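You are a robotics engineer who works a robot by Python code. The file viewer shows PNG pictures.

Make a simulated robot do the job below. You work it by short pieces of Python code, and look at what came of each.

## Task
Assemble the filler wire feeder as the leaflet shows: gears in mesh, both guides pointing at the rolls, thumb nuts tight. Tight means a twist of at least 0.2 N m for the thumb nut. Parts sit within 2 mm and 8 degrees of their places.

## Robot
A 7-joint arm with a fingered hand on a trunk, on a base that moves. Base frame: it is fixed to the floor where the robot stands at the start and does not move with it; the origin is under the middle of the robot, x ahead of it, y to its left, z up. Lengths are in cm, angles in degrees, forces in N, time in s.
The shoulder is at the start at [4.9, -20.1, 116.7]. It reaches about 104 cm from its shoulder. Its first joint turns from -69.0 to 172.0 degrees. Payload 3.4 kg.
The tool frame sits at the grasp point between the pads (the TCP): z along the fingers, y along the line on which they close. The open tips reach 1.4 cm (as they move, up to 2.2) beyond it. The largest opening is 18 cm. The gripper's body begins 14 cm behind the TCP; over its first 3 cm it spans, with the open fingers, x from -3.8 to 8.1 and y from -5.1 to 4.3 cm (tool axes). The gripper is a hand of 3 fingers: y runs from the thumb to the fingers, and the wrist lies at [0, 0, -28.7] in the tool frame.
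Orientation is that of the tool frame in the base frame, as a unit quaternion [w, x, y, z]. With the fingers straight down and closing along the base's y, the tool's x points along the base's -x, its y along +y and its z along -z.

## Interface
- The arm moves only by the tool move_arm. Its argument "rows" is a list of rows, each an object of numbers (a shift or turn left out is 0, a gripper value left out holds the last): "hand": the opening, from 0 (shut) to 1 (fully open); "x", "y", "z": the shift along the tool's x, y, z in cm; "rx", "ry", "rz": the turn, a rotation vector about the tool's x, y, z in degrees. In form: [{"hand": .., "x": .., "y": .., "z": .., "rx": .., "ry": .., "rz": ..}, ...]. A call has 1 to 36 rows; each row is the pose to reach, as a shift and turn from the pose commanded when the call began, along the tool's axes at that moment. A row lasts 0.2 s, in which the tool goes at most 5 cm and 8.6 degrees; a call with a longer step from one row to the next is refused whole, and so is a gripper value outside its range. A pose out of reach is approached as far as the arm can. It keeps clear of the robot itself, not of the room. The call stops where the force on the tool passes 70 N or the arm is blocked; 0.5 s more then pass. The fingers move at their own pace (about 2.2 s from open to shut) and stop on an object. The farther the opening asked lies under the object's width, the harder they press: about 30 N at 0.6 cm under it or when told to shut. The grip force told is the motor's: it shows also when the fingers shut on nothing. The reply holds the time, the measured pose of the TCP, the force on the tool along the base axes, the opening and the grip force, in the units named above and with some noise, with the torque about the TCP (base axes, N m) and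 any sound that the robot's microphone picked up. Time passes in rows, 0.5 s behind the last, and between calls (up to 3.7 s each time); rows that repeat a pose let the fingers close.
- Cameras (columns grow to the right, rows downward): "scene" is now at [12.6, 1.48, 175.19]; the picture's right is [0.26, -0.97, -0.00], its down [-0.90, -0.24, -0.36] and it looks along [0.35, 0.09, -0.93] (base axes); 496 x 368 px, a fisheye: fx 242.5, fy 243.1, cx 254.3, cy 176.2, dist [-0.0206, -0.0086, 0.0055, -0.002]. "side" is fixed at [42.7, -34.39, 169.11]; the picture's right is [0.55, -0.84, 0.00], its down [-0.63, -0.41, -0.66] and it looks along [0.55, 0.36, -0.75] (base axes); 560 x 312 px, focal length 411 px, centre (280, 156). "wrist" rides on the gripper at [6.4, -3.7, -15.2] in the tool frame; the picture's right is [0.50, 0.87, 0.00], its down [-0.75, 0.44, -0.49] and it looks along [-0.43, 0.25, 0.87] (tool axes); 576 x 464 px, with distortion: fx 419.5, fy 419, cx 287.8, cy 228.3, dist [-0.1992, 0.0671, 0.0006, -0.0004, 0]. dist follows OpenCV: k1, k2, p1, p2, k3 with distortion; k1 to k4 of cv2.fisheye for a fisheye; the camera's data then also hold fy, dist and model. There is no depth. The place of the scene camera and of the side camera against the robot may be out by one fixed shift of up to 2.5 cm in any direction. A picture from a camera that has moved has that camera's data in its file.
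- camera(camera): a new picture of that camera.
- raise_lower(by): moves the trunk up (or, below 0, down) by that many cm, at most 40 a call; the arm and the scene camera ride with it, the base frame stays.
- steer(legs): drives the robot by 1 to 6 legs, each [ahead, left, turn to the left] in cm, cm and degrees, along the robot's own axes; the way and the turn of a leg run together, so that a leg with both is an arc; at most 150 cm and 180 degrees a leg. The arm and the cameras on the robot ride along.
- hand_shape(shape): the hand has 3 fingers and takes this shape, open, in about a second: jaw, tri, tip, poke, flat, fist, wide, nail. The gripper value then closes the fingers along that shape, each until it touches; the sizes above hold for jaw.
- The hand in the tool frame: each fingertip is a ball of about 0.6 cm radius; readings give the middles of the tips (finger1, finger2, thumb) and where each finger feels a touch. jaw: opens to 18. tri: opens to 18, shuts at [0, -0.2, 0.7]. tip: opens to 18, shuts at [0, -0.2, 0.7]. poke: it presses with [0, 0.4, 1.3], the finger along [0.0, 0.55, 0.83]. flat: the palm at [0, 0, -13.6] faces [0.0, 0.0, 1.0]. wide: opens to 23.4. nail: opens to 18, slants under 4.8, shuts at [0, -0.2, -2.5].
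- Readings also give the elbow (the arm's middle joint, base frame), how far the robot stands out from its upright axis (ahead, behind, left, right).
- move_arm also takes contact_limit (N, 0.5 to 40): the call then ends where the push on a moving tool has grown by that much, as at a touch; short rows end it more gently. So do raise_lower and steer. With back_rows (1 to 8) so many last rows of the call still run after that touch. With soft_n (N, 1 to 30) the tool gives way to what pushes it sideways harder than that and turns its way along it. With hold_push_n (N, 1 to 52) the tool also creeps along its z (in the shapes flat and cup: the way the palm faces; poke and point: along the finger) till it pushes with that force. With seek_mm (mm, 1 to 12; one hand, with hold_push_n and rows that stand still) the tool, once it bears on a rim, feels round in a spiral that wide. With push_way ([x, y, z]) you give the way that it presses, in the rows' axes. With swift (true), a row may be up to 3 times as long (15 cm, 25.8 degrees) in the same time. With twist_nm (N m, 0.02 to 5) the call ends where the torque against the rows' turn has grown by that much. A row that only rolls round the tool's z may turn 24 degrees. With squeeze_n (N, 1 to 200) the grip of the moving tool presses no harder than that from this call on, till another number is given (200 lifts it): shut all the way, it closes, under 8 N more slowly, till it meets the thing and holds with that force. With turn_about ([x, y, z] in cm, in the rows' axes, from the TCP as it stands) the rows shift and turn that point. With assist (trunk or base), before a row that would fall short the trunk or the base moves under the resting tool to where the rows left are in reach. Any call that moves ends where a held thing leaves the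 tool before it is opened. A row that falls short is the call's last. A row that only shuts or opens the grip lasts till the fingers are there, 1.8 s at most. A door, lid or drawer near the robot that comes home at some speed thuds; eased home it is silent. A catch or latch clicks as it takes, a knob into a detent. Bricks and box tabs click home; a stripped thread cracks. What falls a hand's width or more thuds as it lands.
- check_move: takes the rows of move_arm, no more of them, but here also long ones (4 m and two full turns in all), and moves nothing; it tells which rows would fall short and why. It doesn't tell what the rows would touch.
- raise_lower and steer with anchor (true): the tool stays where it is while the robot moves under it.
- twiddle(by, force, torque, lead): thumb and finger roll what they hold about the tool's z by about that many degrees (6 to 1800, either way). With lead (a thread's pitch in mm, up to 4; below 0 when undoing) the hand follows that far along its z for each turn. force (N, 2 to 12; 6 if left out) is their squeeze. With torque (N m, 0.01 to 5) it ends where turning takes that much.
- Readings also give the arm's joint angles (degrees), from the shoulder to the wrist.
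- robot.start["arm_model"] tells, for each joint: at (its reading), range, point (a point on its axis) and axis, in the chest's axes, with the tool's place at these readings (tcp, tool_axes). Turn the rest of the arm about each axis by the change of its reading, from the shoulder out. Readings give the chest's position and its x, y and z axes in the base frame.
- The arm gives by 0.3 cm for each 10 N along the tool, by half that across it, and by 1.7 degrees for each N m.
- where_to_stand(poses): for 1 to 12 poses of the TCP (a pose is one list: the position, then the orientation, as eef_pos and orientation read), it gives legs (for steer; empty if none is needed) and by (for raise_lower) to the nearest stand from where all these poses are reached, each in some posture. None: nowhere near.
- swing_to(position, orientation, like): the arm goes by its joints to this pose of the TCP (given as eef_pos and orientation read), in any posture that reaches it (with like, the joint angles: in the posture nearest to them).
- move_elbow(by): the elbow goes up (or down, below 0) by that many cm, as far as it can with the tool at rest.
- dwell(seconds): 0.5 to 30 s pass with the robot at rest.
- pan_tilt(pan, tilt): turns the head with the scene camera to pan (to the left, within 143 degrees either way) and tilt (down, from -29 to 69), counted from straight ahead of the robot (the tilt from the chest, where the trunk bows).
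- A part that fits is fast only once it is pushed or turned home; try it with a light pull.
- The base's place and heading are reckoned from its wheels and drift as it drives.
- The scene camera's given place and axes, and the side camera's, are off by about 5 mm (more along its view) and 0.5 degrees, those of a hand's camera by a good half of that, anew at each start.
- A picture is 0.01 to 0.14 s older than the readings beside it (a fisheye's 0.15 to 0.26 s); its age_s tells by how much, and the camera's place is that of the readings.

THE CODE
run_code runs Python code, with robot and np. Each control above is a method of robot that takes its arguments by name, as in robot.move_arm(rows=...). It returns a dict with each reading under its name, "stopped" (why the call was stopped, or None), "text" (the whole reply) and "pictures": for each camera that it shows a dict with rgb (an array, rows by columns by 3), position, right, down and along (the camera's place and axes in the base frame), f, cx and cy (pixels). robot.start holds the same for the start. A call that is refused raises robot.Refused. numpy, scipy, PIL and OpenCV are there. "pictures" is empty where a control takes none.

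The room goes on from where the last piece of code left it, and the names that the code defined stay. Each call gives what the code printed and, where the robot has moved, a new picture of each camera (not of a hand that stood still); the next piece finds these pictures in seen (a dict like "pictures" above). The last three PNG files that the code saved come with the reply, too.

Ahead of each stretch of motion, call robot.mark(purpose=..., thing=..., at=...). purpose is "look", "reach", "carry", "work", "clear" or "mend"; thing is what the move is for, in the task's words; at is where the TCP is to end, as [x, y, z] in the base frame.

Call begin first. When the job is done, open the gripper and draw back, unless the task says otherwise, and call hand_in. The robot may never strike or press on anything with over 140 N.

Request:
begin()

```text
The code runs in /workdir/runs/start0.
time_s: 0.0
eef_pos: [58.81, 14.13, 110.17]
orientation: [-0.001, -0.001, 1.0, 0.001]
contact_force: [0.4, -0.3, -0.3]
moment: [0.0, 0.01, 0.01]
opening: 17.96
finger_force: 0.0
shape: jaw
fingertips: [[8.32, 4.87, 0.64], [-8.3, 4.83, 0.75], [-0.04, -9.64, 0.68]]
joint angles: [104.1, -2.8, -65.6, 74.0, 91.9, -115.3, -11.0]
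elbow: [42.52, -15.46, 123.63]
trunk travel left (down, up): [-27.5, 26.7]
robot x, y, heading: [0.06, -0.09, 0.1]
stands out: [68.0, 25.6, 23.9, 26.7]
chest position: [3.38, -0.06, 116.98]
chest axes: [[0.995, 0.0001, -0.0998], [0.0, 1.0, 0.0012], [0.0998, -0.0012, 0.995]]
head pan, tilt: [14.9, 68.8]
at 0 s; pictures: scene, wrist, side
```

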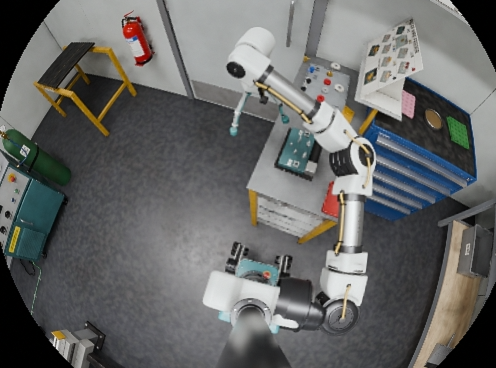

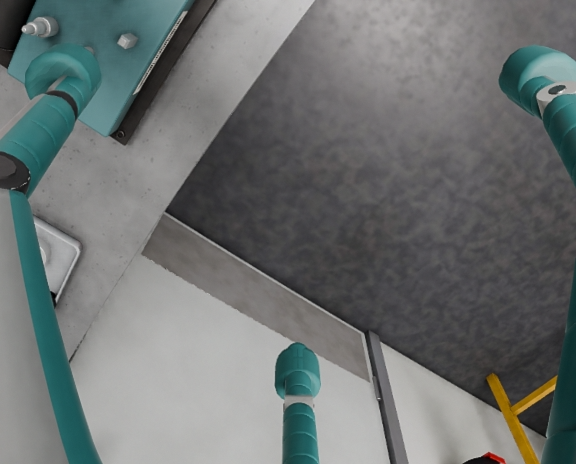

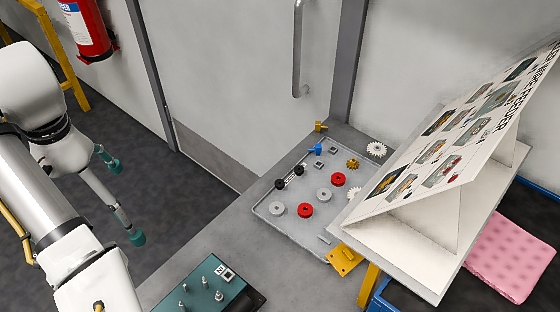

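```python
from PIL import Image
import cv2, json
print(robot.start.keys())
for k,v in robot.start.items():
    if k not in('pictures','text'): print(k, v)
for n,p in robot.start['pictures'].items():
    print(n,{k:v for k,v in p.items() if k!='rgb'})
def up(img,name,s=3,box=None):
    im=Image.fromarray(img)
    if box: im=im.crop(box)
    im=im.resize((int(im.width*s),int(im.height*s)),Image.LANCZOS); im.save(name)
P=robot.start['pictures']
up(P['side']['rgb'],'a.png',3)
up(P['scene']['rgb'],'b.png',5,(230,0,496,260))
```

```text
dict_keys(['stopped', 'text', 'time_s', 'eef_pos', 'orientation', 'contact_force', 'moment', 'opening', 'finger_force', 'shape', 'fingertips', 'joint angles', 'elbow', 'trunk travel left (down, up)', 'robot x, y, heading', 'stands out', 'chest position', 'chest axes', 'head pan, tilt', 'pictures', 'arm_model'])
stopped None
time_s 0.0
eef_pos [58.81, 14.13, 110.17]
orientation [-0.001, -0.001, 1.0, 0.001]
contact_force [0.4, -0.3, -0.3]
moment [0.0, 0.01, 0.01]
opening 17.96
finger_force 0.0
shape jaw
fingertips [[8.32, 4.87, 0.64], [-8.3, 4.83, 0.75], [-0.04, -9.64, 0.68]]
joint angles [104.1, -2.8, -65.6, 74.0, 91.9, -115.3, -11.0]
elbow [42.52, -15.46, 123.63]
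trunk travel left (down, up) [-27.5, 26.7]
robot x, y, heading [0.06, -0.09, 0.1]
stands out [68.0, 25.6, 23.9, 26.7]
chest position [3.38, -0.06, 116.98]
chest axes [[0.995, 0.0001, -0.0998], [0.0, 1.0, 0.0012], [0.0998, -0.0012, 0.995]]
head pan, tilt [14.9, 68.8]
arm_model {'at': [104.12, -2.76, -65.59, 73.99, 91.9, -115.31, -10.99], 'range': [[-66.0, 170.0], [-23.0, 147.0], [-147.0, 147.0], [2.0, 144.0], [-164.0, 164.0], [-115.0, 115.0], [-172.0, 172.0]], 'point': [[1.52, -12.46, 0.04], [1.52, -19.95, 0.05], [12.69, -19.39, 2.91], [38.29, -15.17, 10.82], [42.86, -5.73, 16.26], [52.42, 14.46, 27.6], [52.99, 14.45, 22.13]], 'axis': [[-0.0001, -1.0, 0.0012], [0.2479, -0.0012, -0.9688], [0.9677, 0.0484, 0.2475], [-0.2064, -0.4116, 0.8877], [0.1276, 0.8881, 0.4415], [0.9764, -0.1907, 0.1013], [0.1029, -0.0016, -0.9947]], 'slides': [False, False, False, False, False, False, False], 'tcp': [55.38, 14.41, -0.97], 'tool_axes': [[-0.9947, 0.0001, -0.1029], [0.0002, 1.0, -0.0016], [0.1029, -0.0016, -0.9947]]}
scene {'position': array([ 12.6 ,   1.48, 175.19]), 'right': array([ 0.2573, -0.9663, -0.0022]), 'down': array([-0.9021, -0.2394, -0.359 ]), 'along': array([ 0.3464,  0.0944, -0.9333]), 'f': 242.5, 'cx': 254.3, 'cy': 176.2, 'fy': 243.1, 'dist': array([-0.0206, -0.0086,  0.0055, -0.002 ]), 'model': 'fisheye', 'age_s': 0.25}
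wrist {'position': array([ 52.52,  10.43, 125.16]), 'right': array([-5.006e-01,  8.657e-01,  7.000e-04]), 'down': array([0.7545, 0.4361, 0.4906]), 'along': array([ 0.4244,  0.2461, -0.8714]), 'f': 419.5, 'cx': 287.8, 'cy': 228.3, 'fy': 419.0, 'dist': array([-0.1992,  0.0671,  0.0006, -0.0004,  0.    ]), 'model': 'radial', 'age_s': 0.022}
side {'position': array([ 42.7 , -34.39, 169.11]), 'right': array([ 0.5489, -0.8359,  0.    ]), 'down': array([-0.6262, -0.4112, -0.6624]), 'along': array([ 0.5537,  0.3636, -0.7491]), 'f': 411.2, 'cx': 280.0, 'cy': 156.0, 'age_s': 0.058}
at 0 s; pictures: a.png, b.png
```

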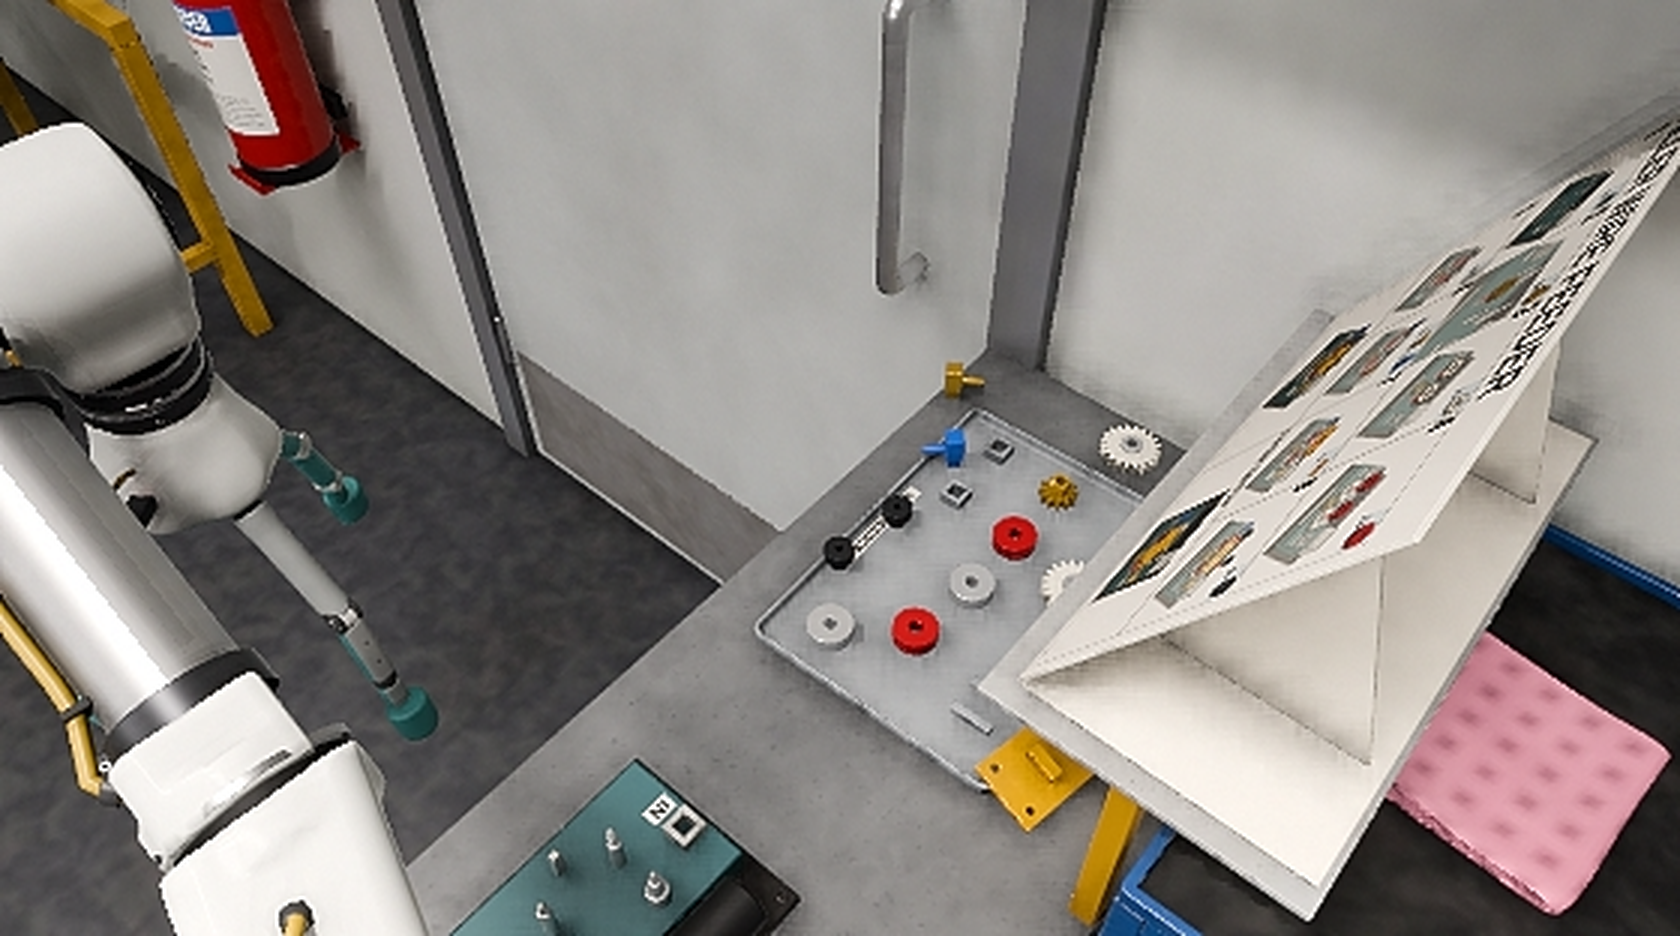

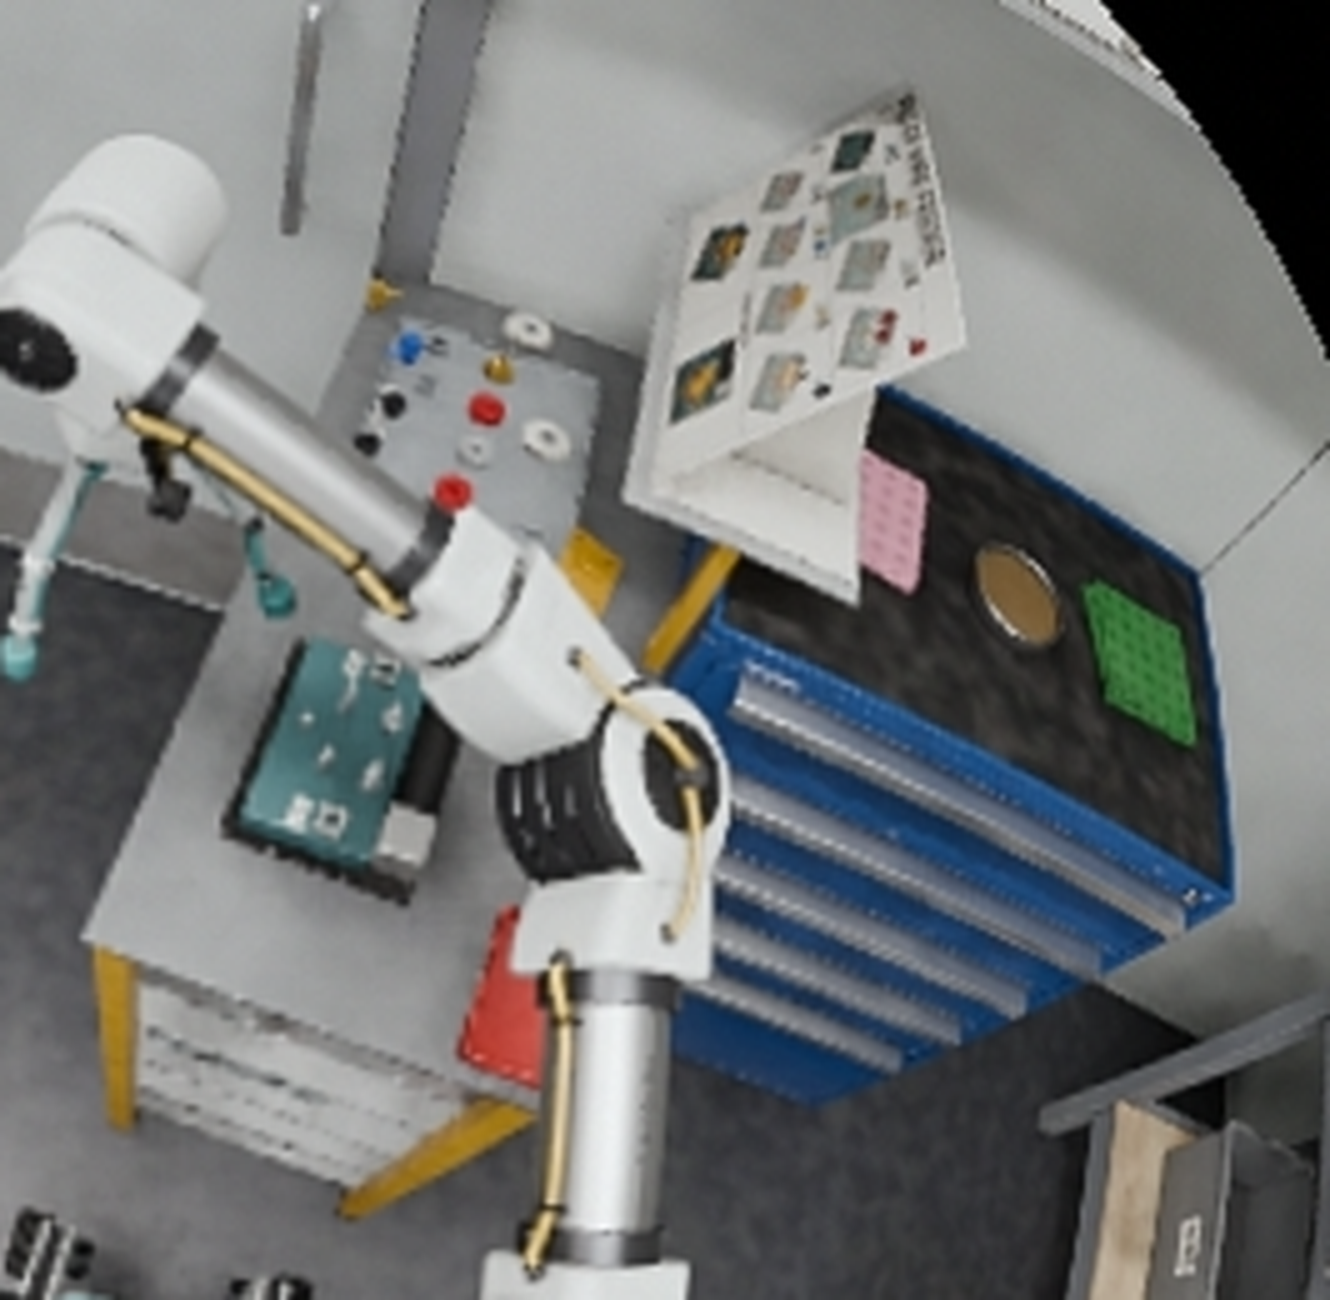

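```python
from scipy.spatial.transform import Rotation as Rot
np.set_printoptions(precision=2,suppress=True,linewidth=150)
def Kof(c): return np.array([[c['f'],0,c['cx']],[0,c.get('fy',c['f']),c['cy']],[0,0,1.]])
def Rof(c): return np.array([c['right'],c['down'],c['along']],float)
def ray(c,u,v):
    pt=np.array([[[u,v]]],float)
    m=c.get('model')
    if m=='fisheye': n=cv2.fisheye.undistortPoints(pt,Kof(c),np.array(c['dist'],float))[0,0]
    elif m=='radial': n=cv2.undistortPointsIter(pt,Kof(c),np.array(c['dist'],float),None,None,(3,50,1e-9))[0,0]
    else: n=np.array([(u-c['cx'])/c['f'],(v-c['cy'])/c['f']])
    d=Rof(c).T@np.array([n[0],n[1],1.]); return d/np.linalg.norm(d)
def proj(c,X):
    X=np.atleast_2d(np.array(X,float)); Xc=(X-c['position'])@Rof(c).T
    m=c.get('model')
    x=Xc[:,0]/Xc[:,2]; y=Xc[:,1]/Xc[:,2]
    if m=='fisheye':
        r=np.hypot(Xc[:,0],Xc[:,1])+1e-12; th=np.arctan2(r,Xc[:,2]); k=c['dist']
        td=th*(1+k[0]*th**2+k[1]*th**4+k[2]*th**6+k[3]*th**8); x=Xc[:,0]/r*td; y=Xc[:,1]/r*td
    elif m=='radial':
        k1,k2,p1,p2,k3=c['dist']; r2=x*x+y*y; f=1+k1*r2+k2*r2**2+k3*r2**3
        x,y=x*f+2*p1*x*y+p2*(r2+2*x*x), y*f+p1*(r2+2*y*y)+2*p2*x*y
    return np.stack([c['f']*x+c['cx'],c.get('fy',c['f'])*y+c['cy']],1)
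def onz(c,u,v,z):
    d=ray(c,u,v); return c['position']+d*(z-c['position'][2])/d[2]
def tri(obs):
    A=np.zeros((3,3));b=np.zeros(3)
    for c,u,v in obs:
        d=ray(c,u,v);M=np.eye(3)-np.outer(d,d);A+=M;b+=M@c['position']
    X=np.linalg.solve(A,b)
    return X,[float(np.round(np.linalg.norm(proj(c,X)[0]-[u,v]),1)) for c,u,v in obs]
S0=P['scene'];D0=P['side'];W0=P['wrist']
def s(u,v): return (S0,230+(u+.5)/5-.5,(v+.5)/5-.5)
def d(u,v): return (D0,(u+.5)/3-.5,(v+.5)/3-.5)
for n,a,b in [('red1',s(486,408),d(1014,533)),('red2',s(453,490),d(915,626)),('white',s(528,328),d(1131,443)),('brassguide',s(378,290),d(955,372)),('blue',s(408,345),d(955,440)),('nut',s(391,401),d(897,505)),('leafTopNear',s(966,346),d(1421,540)),('leafBotNear',s(650,478),d(1025,683)),('shelfNear',s(625,497),d(978,688)),('shelfNearBack',s(858,600),d(1312,915)),('basecorner',s(306,640),d(637,760)),('insock',s(386,668),d(684,824))]:
    print(n,*tri([a,b]))
```

```text
red1 [103.41 -11.62  89.  ] [0.8, 1.6]
red2 [91.22 -9.43 88.76] [0.7, 1.5]
white [118.27 -15.39  88.76] [0.7, 1.4]
brassguide [116.2    1.42  90.3 ] [0.6, 1.2]
blue [109.08  -2.69  89.83] [0.9, 1.7]
nut [100.49  -2.06  89.32] [0.7, 1.4]
leafTopNear [ 77.23 -36.82 133.9 ] [0.4, 1.2]
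leafBotNear [ 79.85 -22.52 108.5 ] [0.5, 1.1]
shelfNear [ 78.08 -20.54 107.85] [0.5, 1.2]
shelfNearBack [ 75.29 -40.98 108.44] [1.0, 2.7]
basecorner [70.23  1.15 88.95] [1.0, 2.0]
insock [67.33 -5.76 92.  ] [0.8, 1.7]
at 0 s; pictures: none, as the robot has not moved
```

```python
def ortho(c,z,x0,x1,y0,y1,ppc,name=None,grid=10):
    # picture: up = +x, left = +y
    H=int((x1-x0)*ppc);Wd=int((y1-y0)*ppc)
    xs=x1-(np.arange(H)+.5)/ppc; ys=y1-(np.arange(Wd)+.5)/ppc
    X,Y=np.meshgrid(xs,ys,indexing='ij')
    pts=np.stack([X.ravel(),Y.ravel(),np.full(X.size,z)],1)
    uv=proj(c,pts).astype(np.float32)
    zc=(pts-c['position'])@np.array(c['along'])
    if c.get('model')!='fisheye':
        rr=np.linalg.norm(((pts-c['position'])@Rof(c).T)[:,:2],axis=1)/np.maximum(zc,1e-6)
        uv[(zc<=0)|(rr>1.2)]=-100
    im=cv2.remap(np.ascontiguousarray(c['rgb']),uv[:,0].reshape(H,Wd),uv[:,1].reshape(H,Wd),cv2.INTER_CUBIC)
    if grid:
        ov=im.copy()
        for x in np.arange(np.ceil(x0/grid)*grid,x1,grid):
            r=int((x1-x)*ppc);cv2.line(ov,(0,r),(Wd,r),(255,255,0),1)
        for y in np.arange(np.ceil(y0/grid)*grid,y1,grid):
            r=int((y1-y)*ppc);cv2.line(ov,(r,0),(r,H),(255,255,0),1)
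        im=cv2.addWeighted(im,.75,ov,.25,0)
        for x in np.arange(np.ceil(x0/grid)*grid,x1,grid):
            cv2.putText(im,'%g'%x,(2,int((x1-x)*ppc)-2),0,.4,(255,0,255),1)
        for y in np.arange(np.ceil(y0/grid)*grid,y1,grid):
            cv2.putText(im,'%g'%y,(int((y1-y)*ppc)+2,12),0,.4,(255,0,255),1)
    if name: Image.fromarray(im).save(name)
    return im
ortho(S0,0,-80,200,-120,200,3.5,'a.png',20)
ortho(S0,87,20,140,-60,40,9,'b.png',10)
ortho(D0,87,40,140,-50,30,11,'c.png',10);
```

```text
at 0 s; pictures: a.png, b.png, c.png
```

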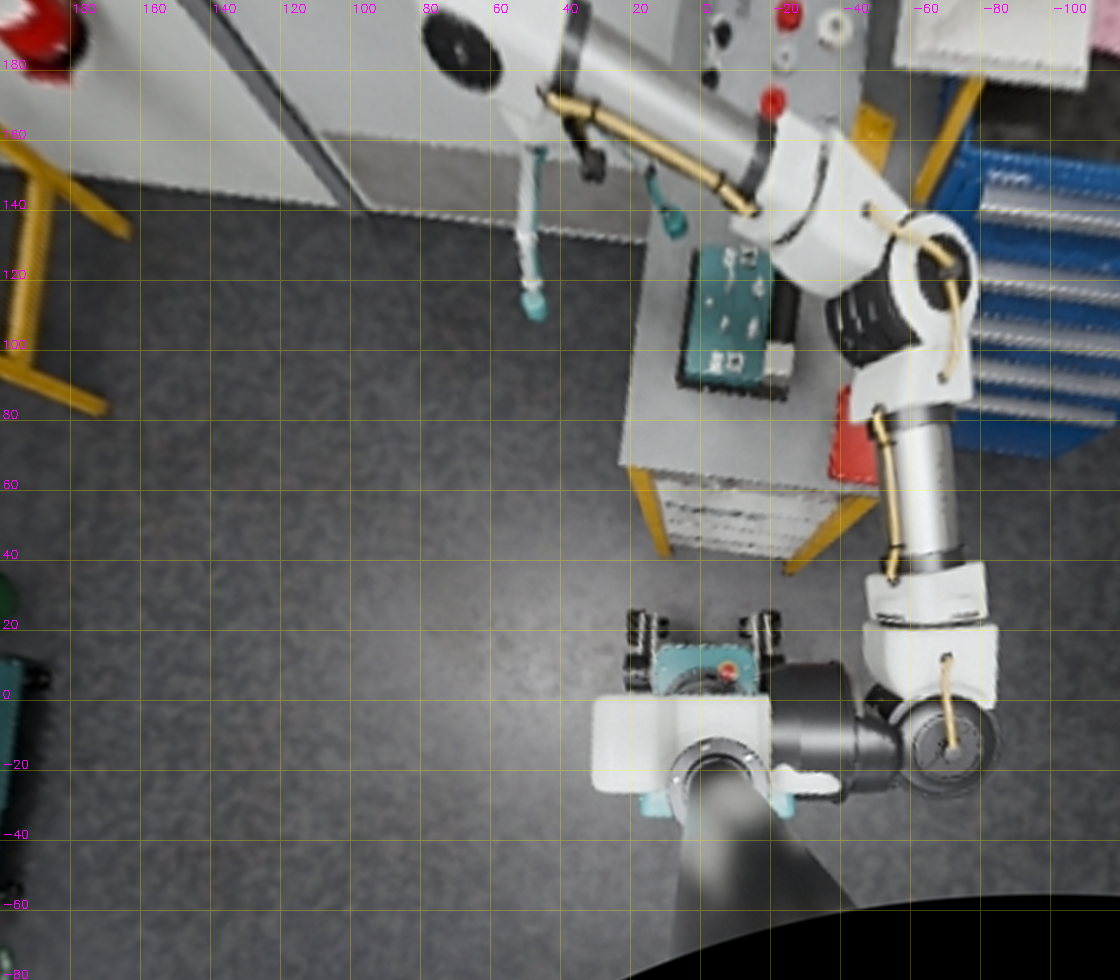

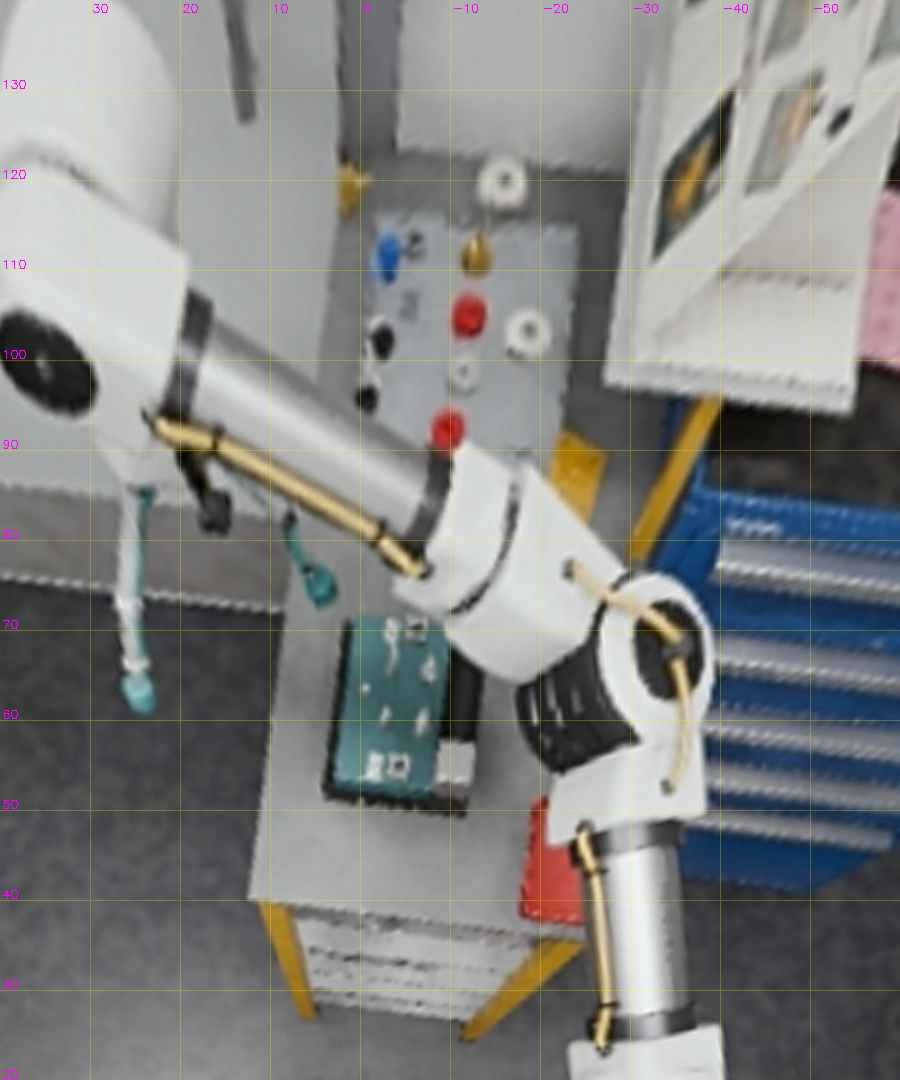

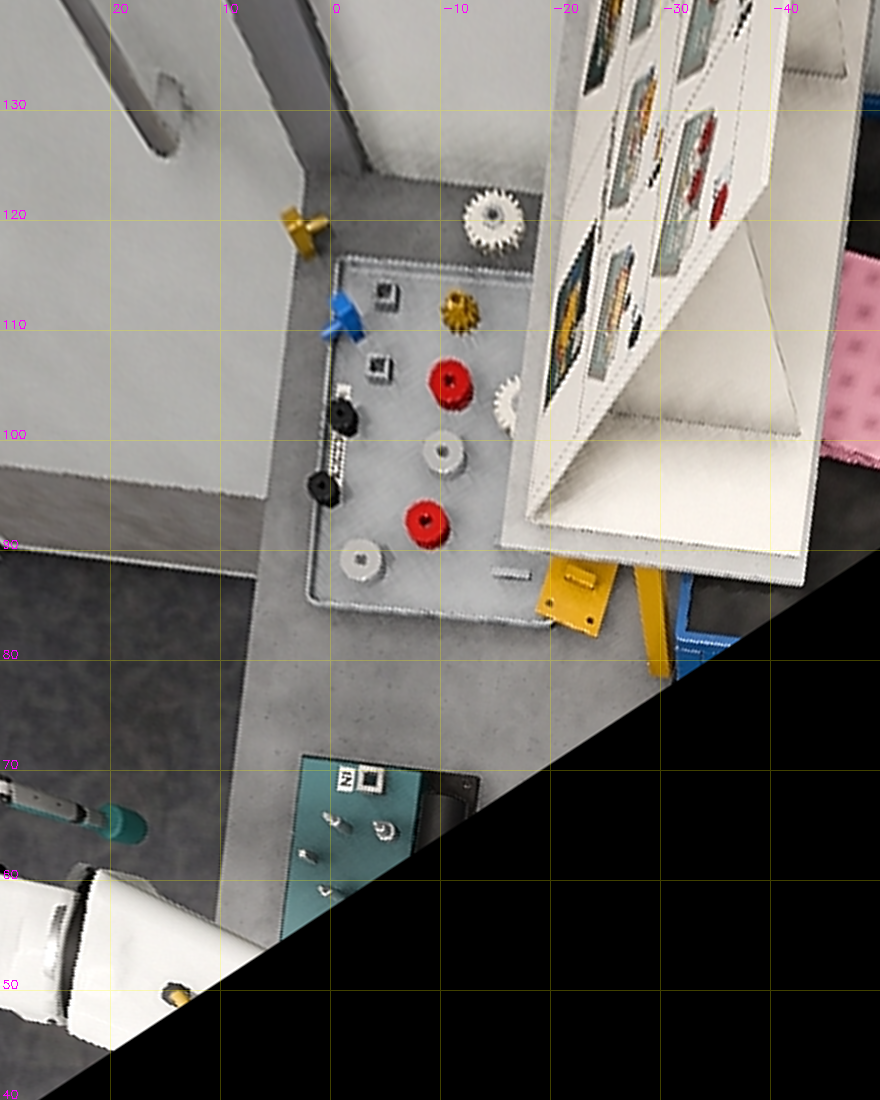

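```python
def planeview(c,O,U,V,w,h,ppc):
    # O top-left, U right, V down
    us=(np.arange(int(w*ppc))+.5)/ppc; vs=(np.arange(int(h*ppc))+.5)/ppc
    A,B=np.meshgrid(us,vs)
    pts=O+A.ravel()[:,None]*U+B.ravel()[:,None]*V
    uv=proj(c,pts).astype(np.float32)
    return cv2.remap(np.ascontiguousarray(c['rgb']),uv[:,0].reshape(A.shape),uv[:,1].reshape(A.shape),cv2.INTER_CUBIC)
TN=np.array([77.23,-36.82,133.9]);BN=np.array([79.85,-22.52,108.5])
ang=np.radians(-6.5); bx=np.array([np.cos(ang),np.sin(ang),0]); by=np.array([-np.sin(ang),np.cos(ang),0])
V=(BN-TN); print(np.linalg.norm(V)); V-=bx*(V@bx); V/=np.linalg.norm(V)
O=TN+bx*46-V*2
a=planeview(D0,O,-bx,V,48,34,20); b=planeview(S0,O,-bx,V,48,34,20)
Image.fromarray(np.vstack([a,b])).save('a.png')
print('handle low',tri([s(292,228),d(888,285)]),'handle top',tri([s(312,12),d(897,8)]))
print('wall',onz(S0,*s(220,610)[1:],0),onz(S0,*s(0,540)[1:],0))
print('corner',tri([s(385,283),d(990,347)]))
for z in (85,86,87,88):
    print(z,onz(S0,*s(85,940)[1:],z), onz(S0,*s(220,612)[1:],z), onz(D0,*d(780,532)[1:],z),onz(D0,*d(415,860)[1:],z))
```

```text
29.2662672713826
handle low (array([121.23,  11.82,  92.35]), [0.4, 0.8]) handle top (array([122.2 ,  12.51, 119.84]), [0.3, 0.8])
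wall [130.76  16.05   0.  ] [135.75  57.71   0.  ]
corner (array([122.54,   1.07,  87.46]), [2.1, 4.2])
85 [40.69 12.29 85.  ] [73.22  8.93 85.  ] [95.83  6.86 85.  ] [57.23 11.38 85.  ]
86 [40.37 12.17 86.  ] [72.55  8.85 86.  ] [95.2   6.37 86.  ] [57.06 10.84 86.  ]
87 [40.06 12.05 87.  ] [71.87  8.77 87.  ] [94.57  5.88 87.  ] [56.88 10.3  87.  ]
88 [39.75 11.93 88.  ] [71.2   8.69 88.  ] [93.94  5.38 88.  ] [56.71  9.75 88.  ]
at 0 s; pictures: a.png
```

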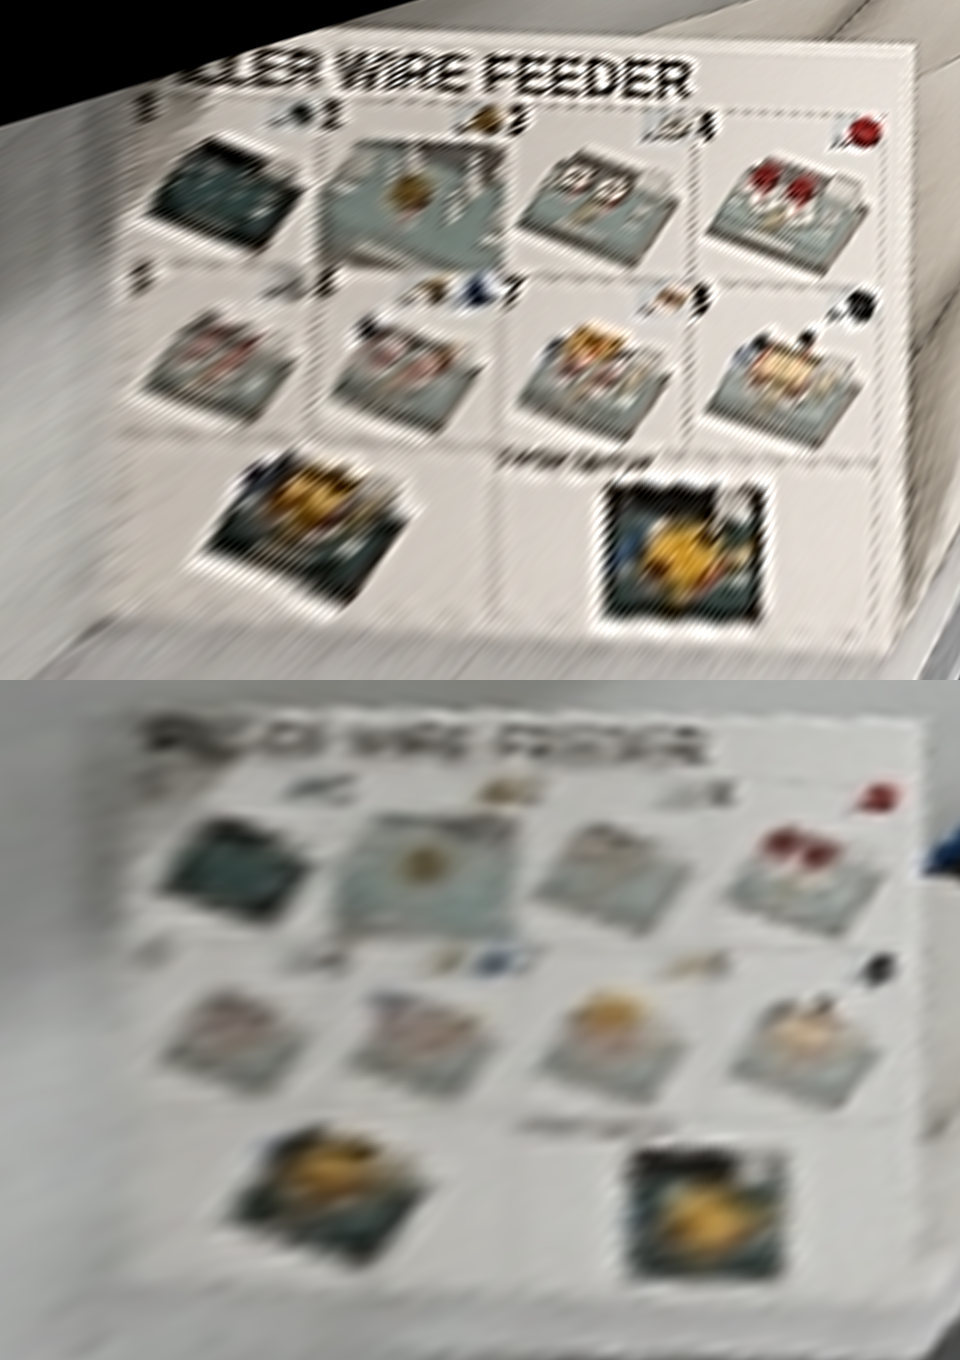

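```python
from scipy.optimize import least_squares
AM=robot.start['arm_model']
q0=np.array(AM['at']);pts0=np.array(AM['point']);ax0=np.array(AM['axis']);rng=np.array(AM['range'])
ax0=ax0/np.linalg.norm(ax0,axis=1)[:,None]
tcp0=np.array(AM['tcp']);Rt0=Rot.from_matrix(np.array(AM['tool_axes']).T).as_matrix()
def fk(q,chp,chR):
    R=np.eye(3);t=np.zeros(3);J=[]
    for i in range(7):
        J.append(R@pts0[i]+t)
        Ri=Rot.from_rotvec(ax0[i]*np.radians(q[i]-q0[i])).as_matrix()
        t=R@(pts0[i]-Ri@pts0[i])+t;R=R@Ri
    return chR@(R@tcp0+t)+chp, chR@R@Rt0, np.array(J)@chR.T+chp
def q2R(q): return Rot.from_quat([q[1],q[2],q[3],q[0]]).as_matrix()
def R2q(R):
    x,y,z,w=Rot.from_matrix(R).as_quat();return [float(w),float(x),float(y),float(z)]
def Rz(a): return Rot.from_euler('z',a,degrees=True).as_matrix()
def ik(p,R,chp,chR,qi):
    mid=rng.mean(1);half=(rng[:,1]-rng[:,0])/2
    def f(q):
        a,b,_=fk(q,chp,chR)
        return np.r_[a-p,Rot.from_matrix(b@R.T).as_rotvec()*30,0.002*(q-qi),0.15*((q-mid)/half)**5]
    r=least_squares(f,np.clip(qi,rng[:,0]+.1,rng[:,1]-.1),bounds=(rng[:,0],rng[:,1]))
    return r.x,np.linalg.norm(r.fun[:6])
st=robot.start
chp0=np.array(st['chest position']);chR0=np.array(st['chest axes']).T
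print(fk(q0,chp0,chR0))
RD=np.diag([-1.,1,-1])
def down(yaw): return Rz(yaw)@RD
def chest(x,y,h,dz=0): return Rz(h)@chp0+[x,y,dz],Rz(h)@chR0
for (x,y,dz) in [(92,48,0),(92,48,12),(97,46,12),(88,46,12)]:
    cp,cR=chest(x,y,-96.5,dz); print('stand',x,y,dz)
    for nm,p in [('OUT',(52,-4,93)),('feeder',(60,-3,93)),('cover',(86,-22,90)),('guide',(116,1.4,90)),('gear',(118,-15,88)),('tray',(100,-8,100))]:
        q,e=ik(np.array(p,float),down(-96.5),cp,cR,q0); print(nm,q.round(0),round(e,2),fk(q,cp,cR)[2][3])
```

```text
(array([ 58.39,  14.36, 110.51]), array([[-1.,  0.,  0.],
       [ 0.,  1., -0.],
       [-0., -0., -1.]]), array([[  4.9 , -12.52, 116.85],
       [  4.9 , -20.01, 116.85],
       [ 16.3 , -19.45, 118.59],
       [ 42.56, -15.24, 123.91],
       [ 47.65,  -5.81, 128.87],
       [ 58.29,  14.37, 139.23],
       [ 58.31,  14.37, 133.73]]))
stand 92 48 0
OUT [ 95.  63. -82. 110.  92. -97. -43.] 0.0 [ 36.54  29.15 117.12]
feeder [ 96.  59. -83. 117.  94. -97. -31.] 0.0 [ 38.03  26.27 117.35]
cover [ 94.   9. -85.  68.  87. -94. -31.] 0.0 [ 64.05   7.53 116.41]
guide [ 97. -14. -88.  88.  91. -92.  12.] 0.0 [ 79.69   7.66 117.63]
gear [ 95. -23. -90.  52.  89. -86. -15.] 2.7 [ 85.57   9.42 116.73]
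tray [106.   5. -84.  91. 100. -96.  -3.] 0.0 [ 67.     7.76 124.15]
stand 92 48 12
OUT [ 80.  63. -81. 110.  81. -87. -44.] 0.0 [ 36.75  29.49 123.77]
feeder [ 80.  58. -82. 117.  80. -89. -32.] 0.0 [ 38.26  26.73 123.13]
cover [ 84.   8. -86.  65.  78. -87. -33.] 0.0 [ 64.95   8.16 121.11]
guide [ 82. -14. -93.  86.  77. -89.  10.] 0.0 [ 79.91   8.72 120.13]
gear [ 83. -23. -94.  50.  79. -80. -16.] 3.22 [ 85.66  10.25 121.3 ]
tray [ 93.   6. -87.  94.  88. -92.  -2.] 0.0 [ 66.43   7.16 127.32]
stand 97 46 12
OUT [ 79.  68. -81. 109.  82. -86. -49.] 0.0 [ 40.31  30.84 124.52]
feeder [ 79.  65. -82. 118.  81. -87. -37.] 0.0 [ 41.23  28.65 123.87]
cover [ 83.  17. -85.  75.  78. -88. -32.] 0.0 [ 64.27   7.69 120.82]
guide [ 82.  -6. -94.  98.  76. -90.  15.] 0.0 [ 79.45   5.98 119.78]
gear [ 82. -21. -92.  52.  78. -85. -17.] 0.01 [ 89.4    7.91 120.67]
tray [ 93.  14. -87. 103.  88. -93.  -1.] 0.0 [ 66.05   6.28 127.2 ]
stand 88 46 12
OUT [ 79.  63. -82. 116.  81. -88. -37.] 0.0 [ 32.81  27.41 123.63]
feeder [ 80.  57. -83. 122.  79. -89. -25.] 0.0 [ 34.8   23.87 122.85]
cover [ 83.   6. -87.  69.  78. -87. -28.] 0.0 [ 62.14   6.   120.95]
guide [ 81. -20. -94.  81.  77. -89.  12.] 0.0 [ 79.74   7.82 120.09]
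gear [ 82. -23. -94.  55.  78. -78. -11.] 4.75 [ 81.67   8.35 120.87]
tray [ 93.   1. -88.  93.  88. -92.   2.] 0.0 [ 65.48   4.87 127.46]
at 0 s; pictures: none, as the robot has not moved
```

```python
from scipy.spatial.transform import Slerp
Rtool_start=q2R(st['orientation'])
CR0=Rtool_start.T@Rof(W0).T   # camera axes in tool
Cp0=Rtool_start.T@(W0['position']-np.array(st['eef_pos']))
print(CR0.T,Cp0)
last=dict(st)
def pose(r=None):
    r=r or last
    return np.array(r['eef_pos'],float),q2R(r['orientation'])
def mkrows(way,p0=None,R0=None,h0=None,v=4.5,w=8.0):
    # way: list of (p,R,hand or None[,v]); straight segments
    if p0 is None: p0,R0=pose()
    rows=[];pa,Ra=p0,R0
    for wp in way:
        pb,Rb,h=wp[:3]; pb=np.array(pb,float); vv=wp[3] if len(wp)>3 else v
        rv=Rot.from_matrix(Ra.T@Rb).as_rotvec()
        n=int(max(1,np.ceil(np.linalg.norm(pb-pa)/vv),np.ceil(np.degrees(np.linalg.norm(rv))/w)))
        for i in range(1,n+1):
            t=i/n;p=pa+(pb-pa)*t;R=Ra@Rot.from_rotvec(rv*t).as_matrix()
            dp=R0.T@(p-p0);dr=np.degrees(Rot.from_matrix(R0.T@R).as_rotvec())
            row=dict(x=float(dp[0]),y=float(dp[1]),z=float(dp[2]),rx=float(dr[0]),ry=float(dr[1]),rz=float(dr[2]))
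            if h is not None: row['hand']=float(h)
            rows.append(row)
        pa,Ra=pb,Rb
    return rows
def show(r,keys=('stopped','time_s','eef_pos','contact_force','moment','opening','finger_force','fingertips','joint angles')):
    print('; '.join('%s %s'%(k,r.get(k)) for k in keys))
LC=TN+bx*21+V*14.8; nL=np.cross(bx,V); nL*=np.sign(nL[2]); print(LC,nL)
camR=np.array([bx,np.cross(-nL,bx),-nL]).T
# look a little from above
camR=Rot.from_rotvec(bx*np.radians(5)).as_matrix()@camR
print(camR.T)
campos=LC-camR[:,2]*33
Rlook=camR@CR0.T; plook=campos-Rlook@Cp0
print(plook,Rlook.T)
STAND=(96,45,-96.5)
pl_r=Rz(-STAND[2])@(plook-[STAND[0],STAND[1],0]); Rl_r=Rz(-STAND[2])@Rlook
print(pl_r, ik(pl_r,Rl_r,chp0,chR0,q0))
rows=mkrows([(pl_r,Rl_r,None)]);print(len(rows))
print(robot.check_move(rows=rows)['text'])
```

```text
[[ 0.5   0.87  0.  ]
 [-0.75  0.44 -0.49]
 [-0.43  0.24  0.87]] [  6.33  -3.66 -14.98]
[ 98.93 -31.91 121.05] [0.1  0.86 0.5 ]
[[ 0.99 -0.11 -0.  ]
 [-0.06 -0.57  0.82]
 [-0.09 -0.82 -0.57]]
[100.56 -17.99 129.55] [[ 0.58  0.72 -0.38]
 [ 0.81 -0.54  0.22]
 [-0.05 -0.43 -0.9 ]]
[ 62.07  11.66 129.55] (array([ 132.43,    3.21,  -81.85,   75.23,   98.67, -101.06,   13.59]), np.float64(0.0005702777945068939))
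5
every row is in reach
fingertips at the last pose, as now bent (base frame): [[57.9, 20.1, 126.9], [70.8, 11.8, 133.2], [57.9, 3.5, 126.9]]
at 0 s; pictures: scene, wrist, side
```

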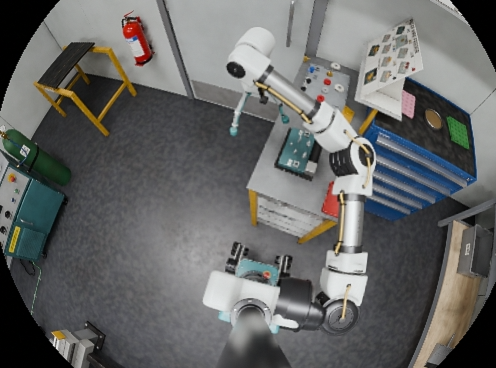

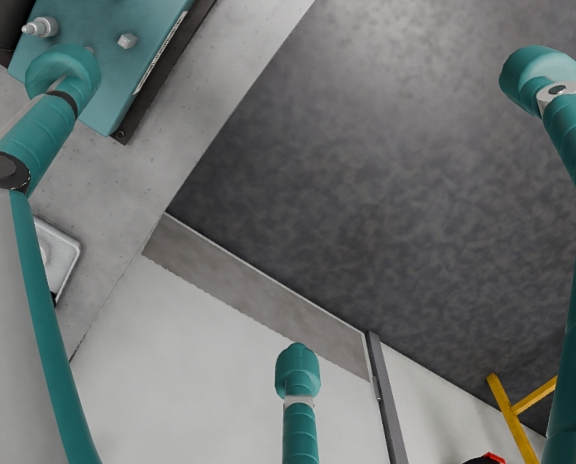

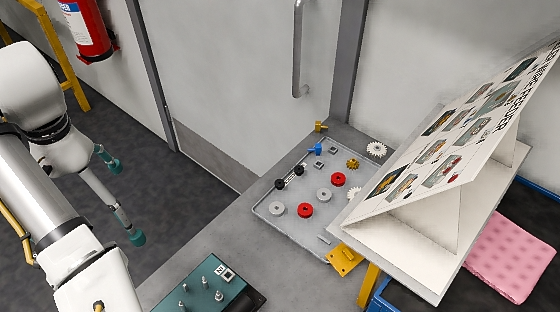

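```python
def leg_to(a,b):
    th=np.radians(b[2]-a[2]); dv=Rz(-a[2])[:2,:2]@(np.array(b[:2])-np.array(a[:2]))
    if abs(th)<1e-6: return [float(dv[0]),float(dv[1]),0.]
    Vm=np.array([[np.sin(th),-(1-np.cos(th))],[1-np.cos(th),np.sin(th)]])/th
    v=np.linalg.solve(Vm,dv); return [float(v[0]),float(v[1]),float(b[2]-a[2])]
def along(a,leg,t):
    th=np.radians(leg[2])*t+1e-9
    Vm=np.array([[np.sin(th),-(1-np.cos(th))],[1-np.cos(th),np.sin(th)]])/th
    p=np.array(a[:2])+Rz(a[2])[:2,:2]@Vm@(np.array(leg[:2])*t); return (p[0],p[1],a[2]+leg[2]*t)
C0=np.array([40,12.,0])
def clear(ps):
    R=Rz(ps[2]);o=np.array([ps[0],ps[1],0])
    g=[(x,y,0) for x in np.linspace(-26,26,11) for y in np.linspace(-24,24,11)]
    B=np.array(g)@R.T+o
    u=(B-C0)@bx;v=(B-C0)@by
    db=np.min(np.hypot(np.maximum(0,-u),np.maximum(0,v)))
    dw=np.min(89-u)
    h=R@np.array([70.8,11.8,133])+o; e=R@np.array([45,-20,130])+o
    return np.round([db,dw,(h-LC)@nL,(h-C0)@bx,(h-C0)@by],0)
way=[(0,0,0),(42,60,-62),STAND]
for a,b in zip(way[:-1],way[1:]):
    lg=leg_to(a,b);print(lg)
    for t in np.linspace(0,1,11): print(np.round(along(a,lg,t)),clear(along(a,lg,t)))
```

```text
[5.356273858710694, 76.75189821211649, -62.0]
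[0. 0. 0.] [10. 99. 41. 31.  3.]
[ 1.  8. -6.] [ 12. 101.  41.  32.   3.]
[  3.  15. -12.] [11. 98. 41. 34.  3.]
[  5.  22. -19.] [10. 94. 41. 36.  3.]
[  9.  29. -25.] [10. 90. 40. 38.  3.]
[ 13.  36. -31.] [10. 85. 40. 39.  2.]
[ 17.  42. -37.] [10. 80. 39. 41.  1.]
[ 23.  47. -43.] [11. 75. 38. 43.  0.]
[ 29.  52. -50.] [12. 69. 37. 44. -1.]
[ 35.  56. -56.] [14. 64. 36. 45. -2.]
[ 42.  60. -62.] [15. 58. 35. 46. -4.]
[25.18784893842693, 51.021767099152, -34.5]
[ 42.  60. -62.] [15. 58. 35. 46. -4.]
[ 48.  60. -65.] [15. 53. 33. 49. -6.]
[ 53.  60. -69.] [15. 48. 31. 51. -8.]
[ 59.  59. -72.] [ 15.  43.  29.  53. -11.]
[ 65.  58. -76.] [ 16.  38.  26.  55. -14.]
[ 70.  57. -79.] [ 16.  33.  24.  57. -16.]
[ 76.  55. -83.] [ 16.  29.  21.  59. -19.]
[ 81.  53. -86.] [ 15.  25.  19.  60. -22.]
[ 86.  51. -90.] [ 15.  21.  16.  62. -25.]
[ 91.  48. -93.] [ 14.  17.  13.  63. -28.]
[ 96.  45. -96.] [ 13.  13.  11.  64. -32.]
at 0 s; pictures: none, as the robot has not moved
```

```python
def do(fn,**k):
    global last
    r=getattr(robot,fn)(**k); 
    if 'eef_pos' in r: last=r
    return r
robot.mark(purpose='look',thing='leaflet',at=[float(x) for x in plook])
r=do('move_arm',rows=mkrows([(pl_r,Rl_r,None)],v=3.5,w=6)); show(r)
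legs=[leg_to(way[0],way[1]),leg_to(way[1],way[2])]
r=do('steer',legs=legs); print(r['text'])
```

```text
stopped None; time_s 3.0; eef_pos [61.87, 11.71, 129.44]; contact_force [-0.2, -0.6, 0.3]; moment [0.01, -0.03, 0.02]; opening 17.96; finger_force 0.1; fingertips [[8.32, 4.87, 0.64], [-8.3, 4.83, 0.75], [-0.04, -9.64, 0.68]]; joint angles [132.4, 2.7, -81.0, 75.1, 98.5, -101.9, 14.2]
time_s: 15.6
eef_pos: [97.89, -16.48, 129.54]
orientation: [0.191, 0.86, 0.458, -0.119]
contact_force: [0.7, 0.3, -1.5]
moment: [-0.01, -0.02, -0.01]
opening: 17.96
finger_force: 0.0
shape: jaw
fingertips: [[8.32, 4.87, 0.64], [-8.3, 4.83, 0.75], [-0.04, -9.64, 0.68]]
joint angles: [132.4, 2.9, -81.1, 75.6, 98.2, -101.6, 14.4]
elbow: [69.17, 12.07, 140.07]
trunk travel left (down, up): [-27.6, 26.6]
robot x, y, heading: [90.6, 46.06, -93.8]
stands out: [71.8, 27.4, 27.1, 26.9]
chest position: [89.92, 42.99, 117.01]
chest axes: [[-0.0665, -0.993, -0.0981], [0.9978, -0.067, 0.0015], [-0.0081, -0.0978, 0.9952]]
head pan, tilt: [14.9, 68.8]
stops so far: 1
stopped in leg 2: the robot was blocked (the scanner: something stands in an arm's way); the commanded pose is now the measured one
at 16 s; pictures: scene, wrist, side
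```

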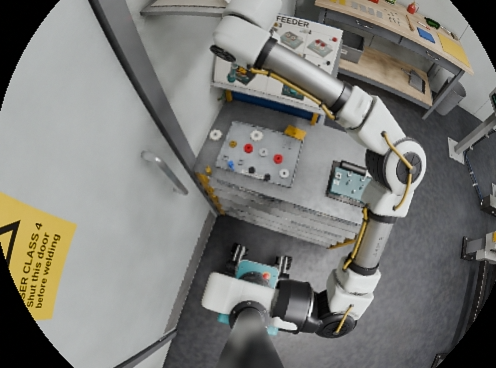

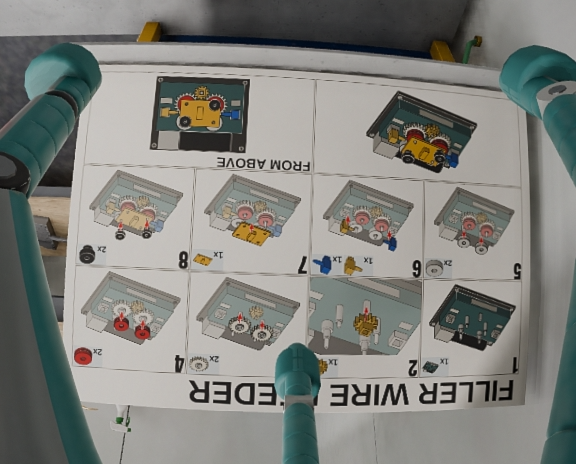

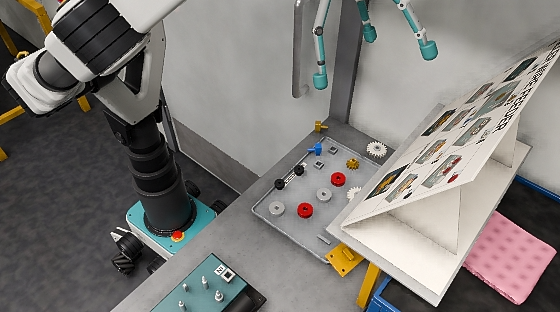

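```python
def snap(cam='wrist',n=1):
    ims=[];ps=[]
    for i in range(n):
        r=robot.camera(camera=cam); c=r['pictures'][cam]; ims.append(c['rgb'].astype(np.float32)); ps.append(c)
    c=dict(ps[-1]); c['rgb']=np.clip(np.mean(ims,0)+.5,0,255).astype(np.uint8)
    c['position']=np.mean([p['position'] for p in ps],0)
    M=np.mean([Rof(p) for p in ps],0); U_,_,Vt=np.linalg.svd(M); M=U_@Vt
    c['right'],c['down'],c['along']=M
    c['_std']=np.std([p['position'] for p in ps],0); c['_r']=r
    return c
WL=snap('wrist',4); print(WL['_std'], WL['_r'].keys(), WL['_r']['text'])
im=np.ascontiguousarray(WL['rgb'][::-1,::-1])
up(im,'a.png',6,(40,50,280,300)); up(im,'b.png',6,(260,50,510,300)); up(im,'c.png',5,(80,285,440,400))
```

```text
[0. 0. 0.] dict_keys(['stopped', 'text', 'taken', 'pictures']) taken
at 16 s; pictures: a.png, b.png, c.png
```

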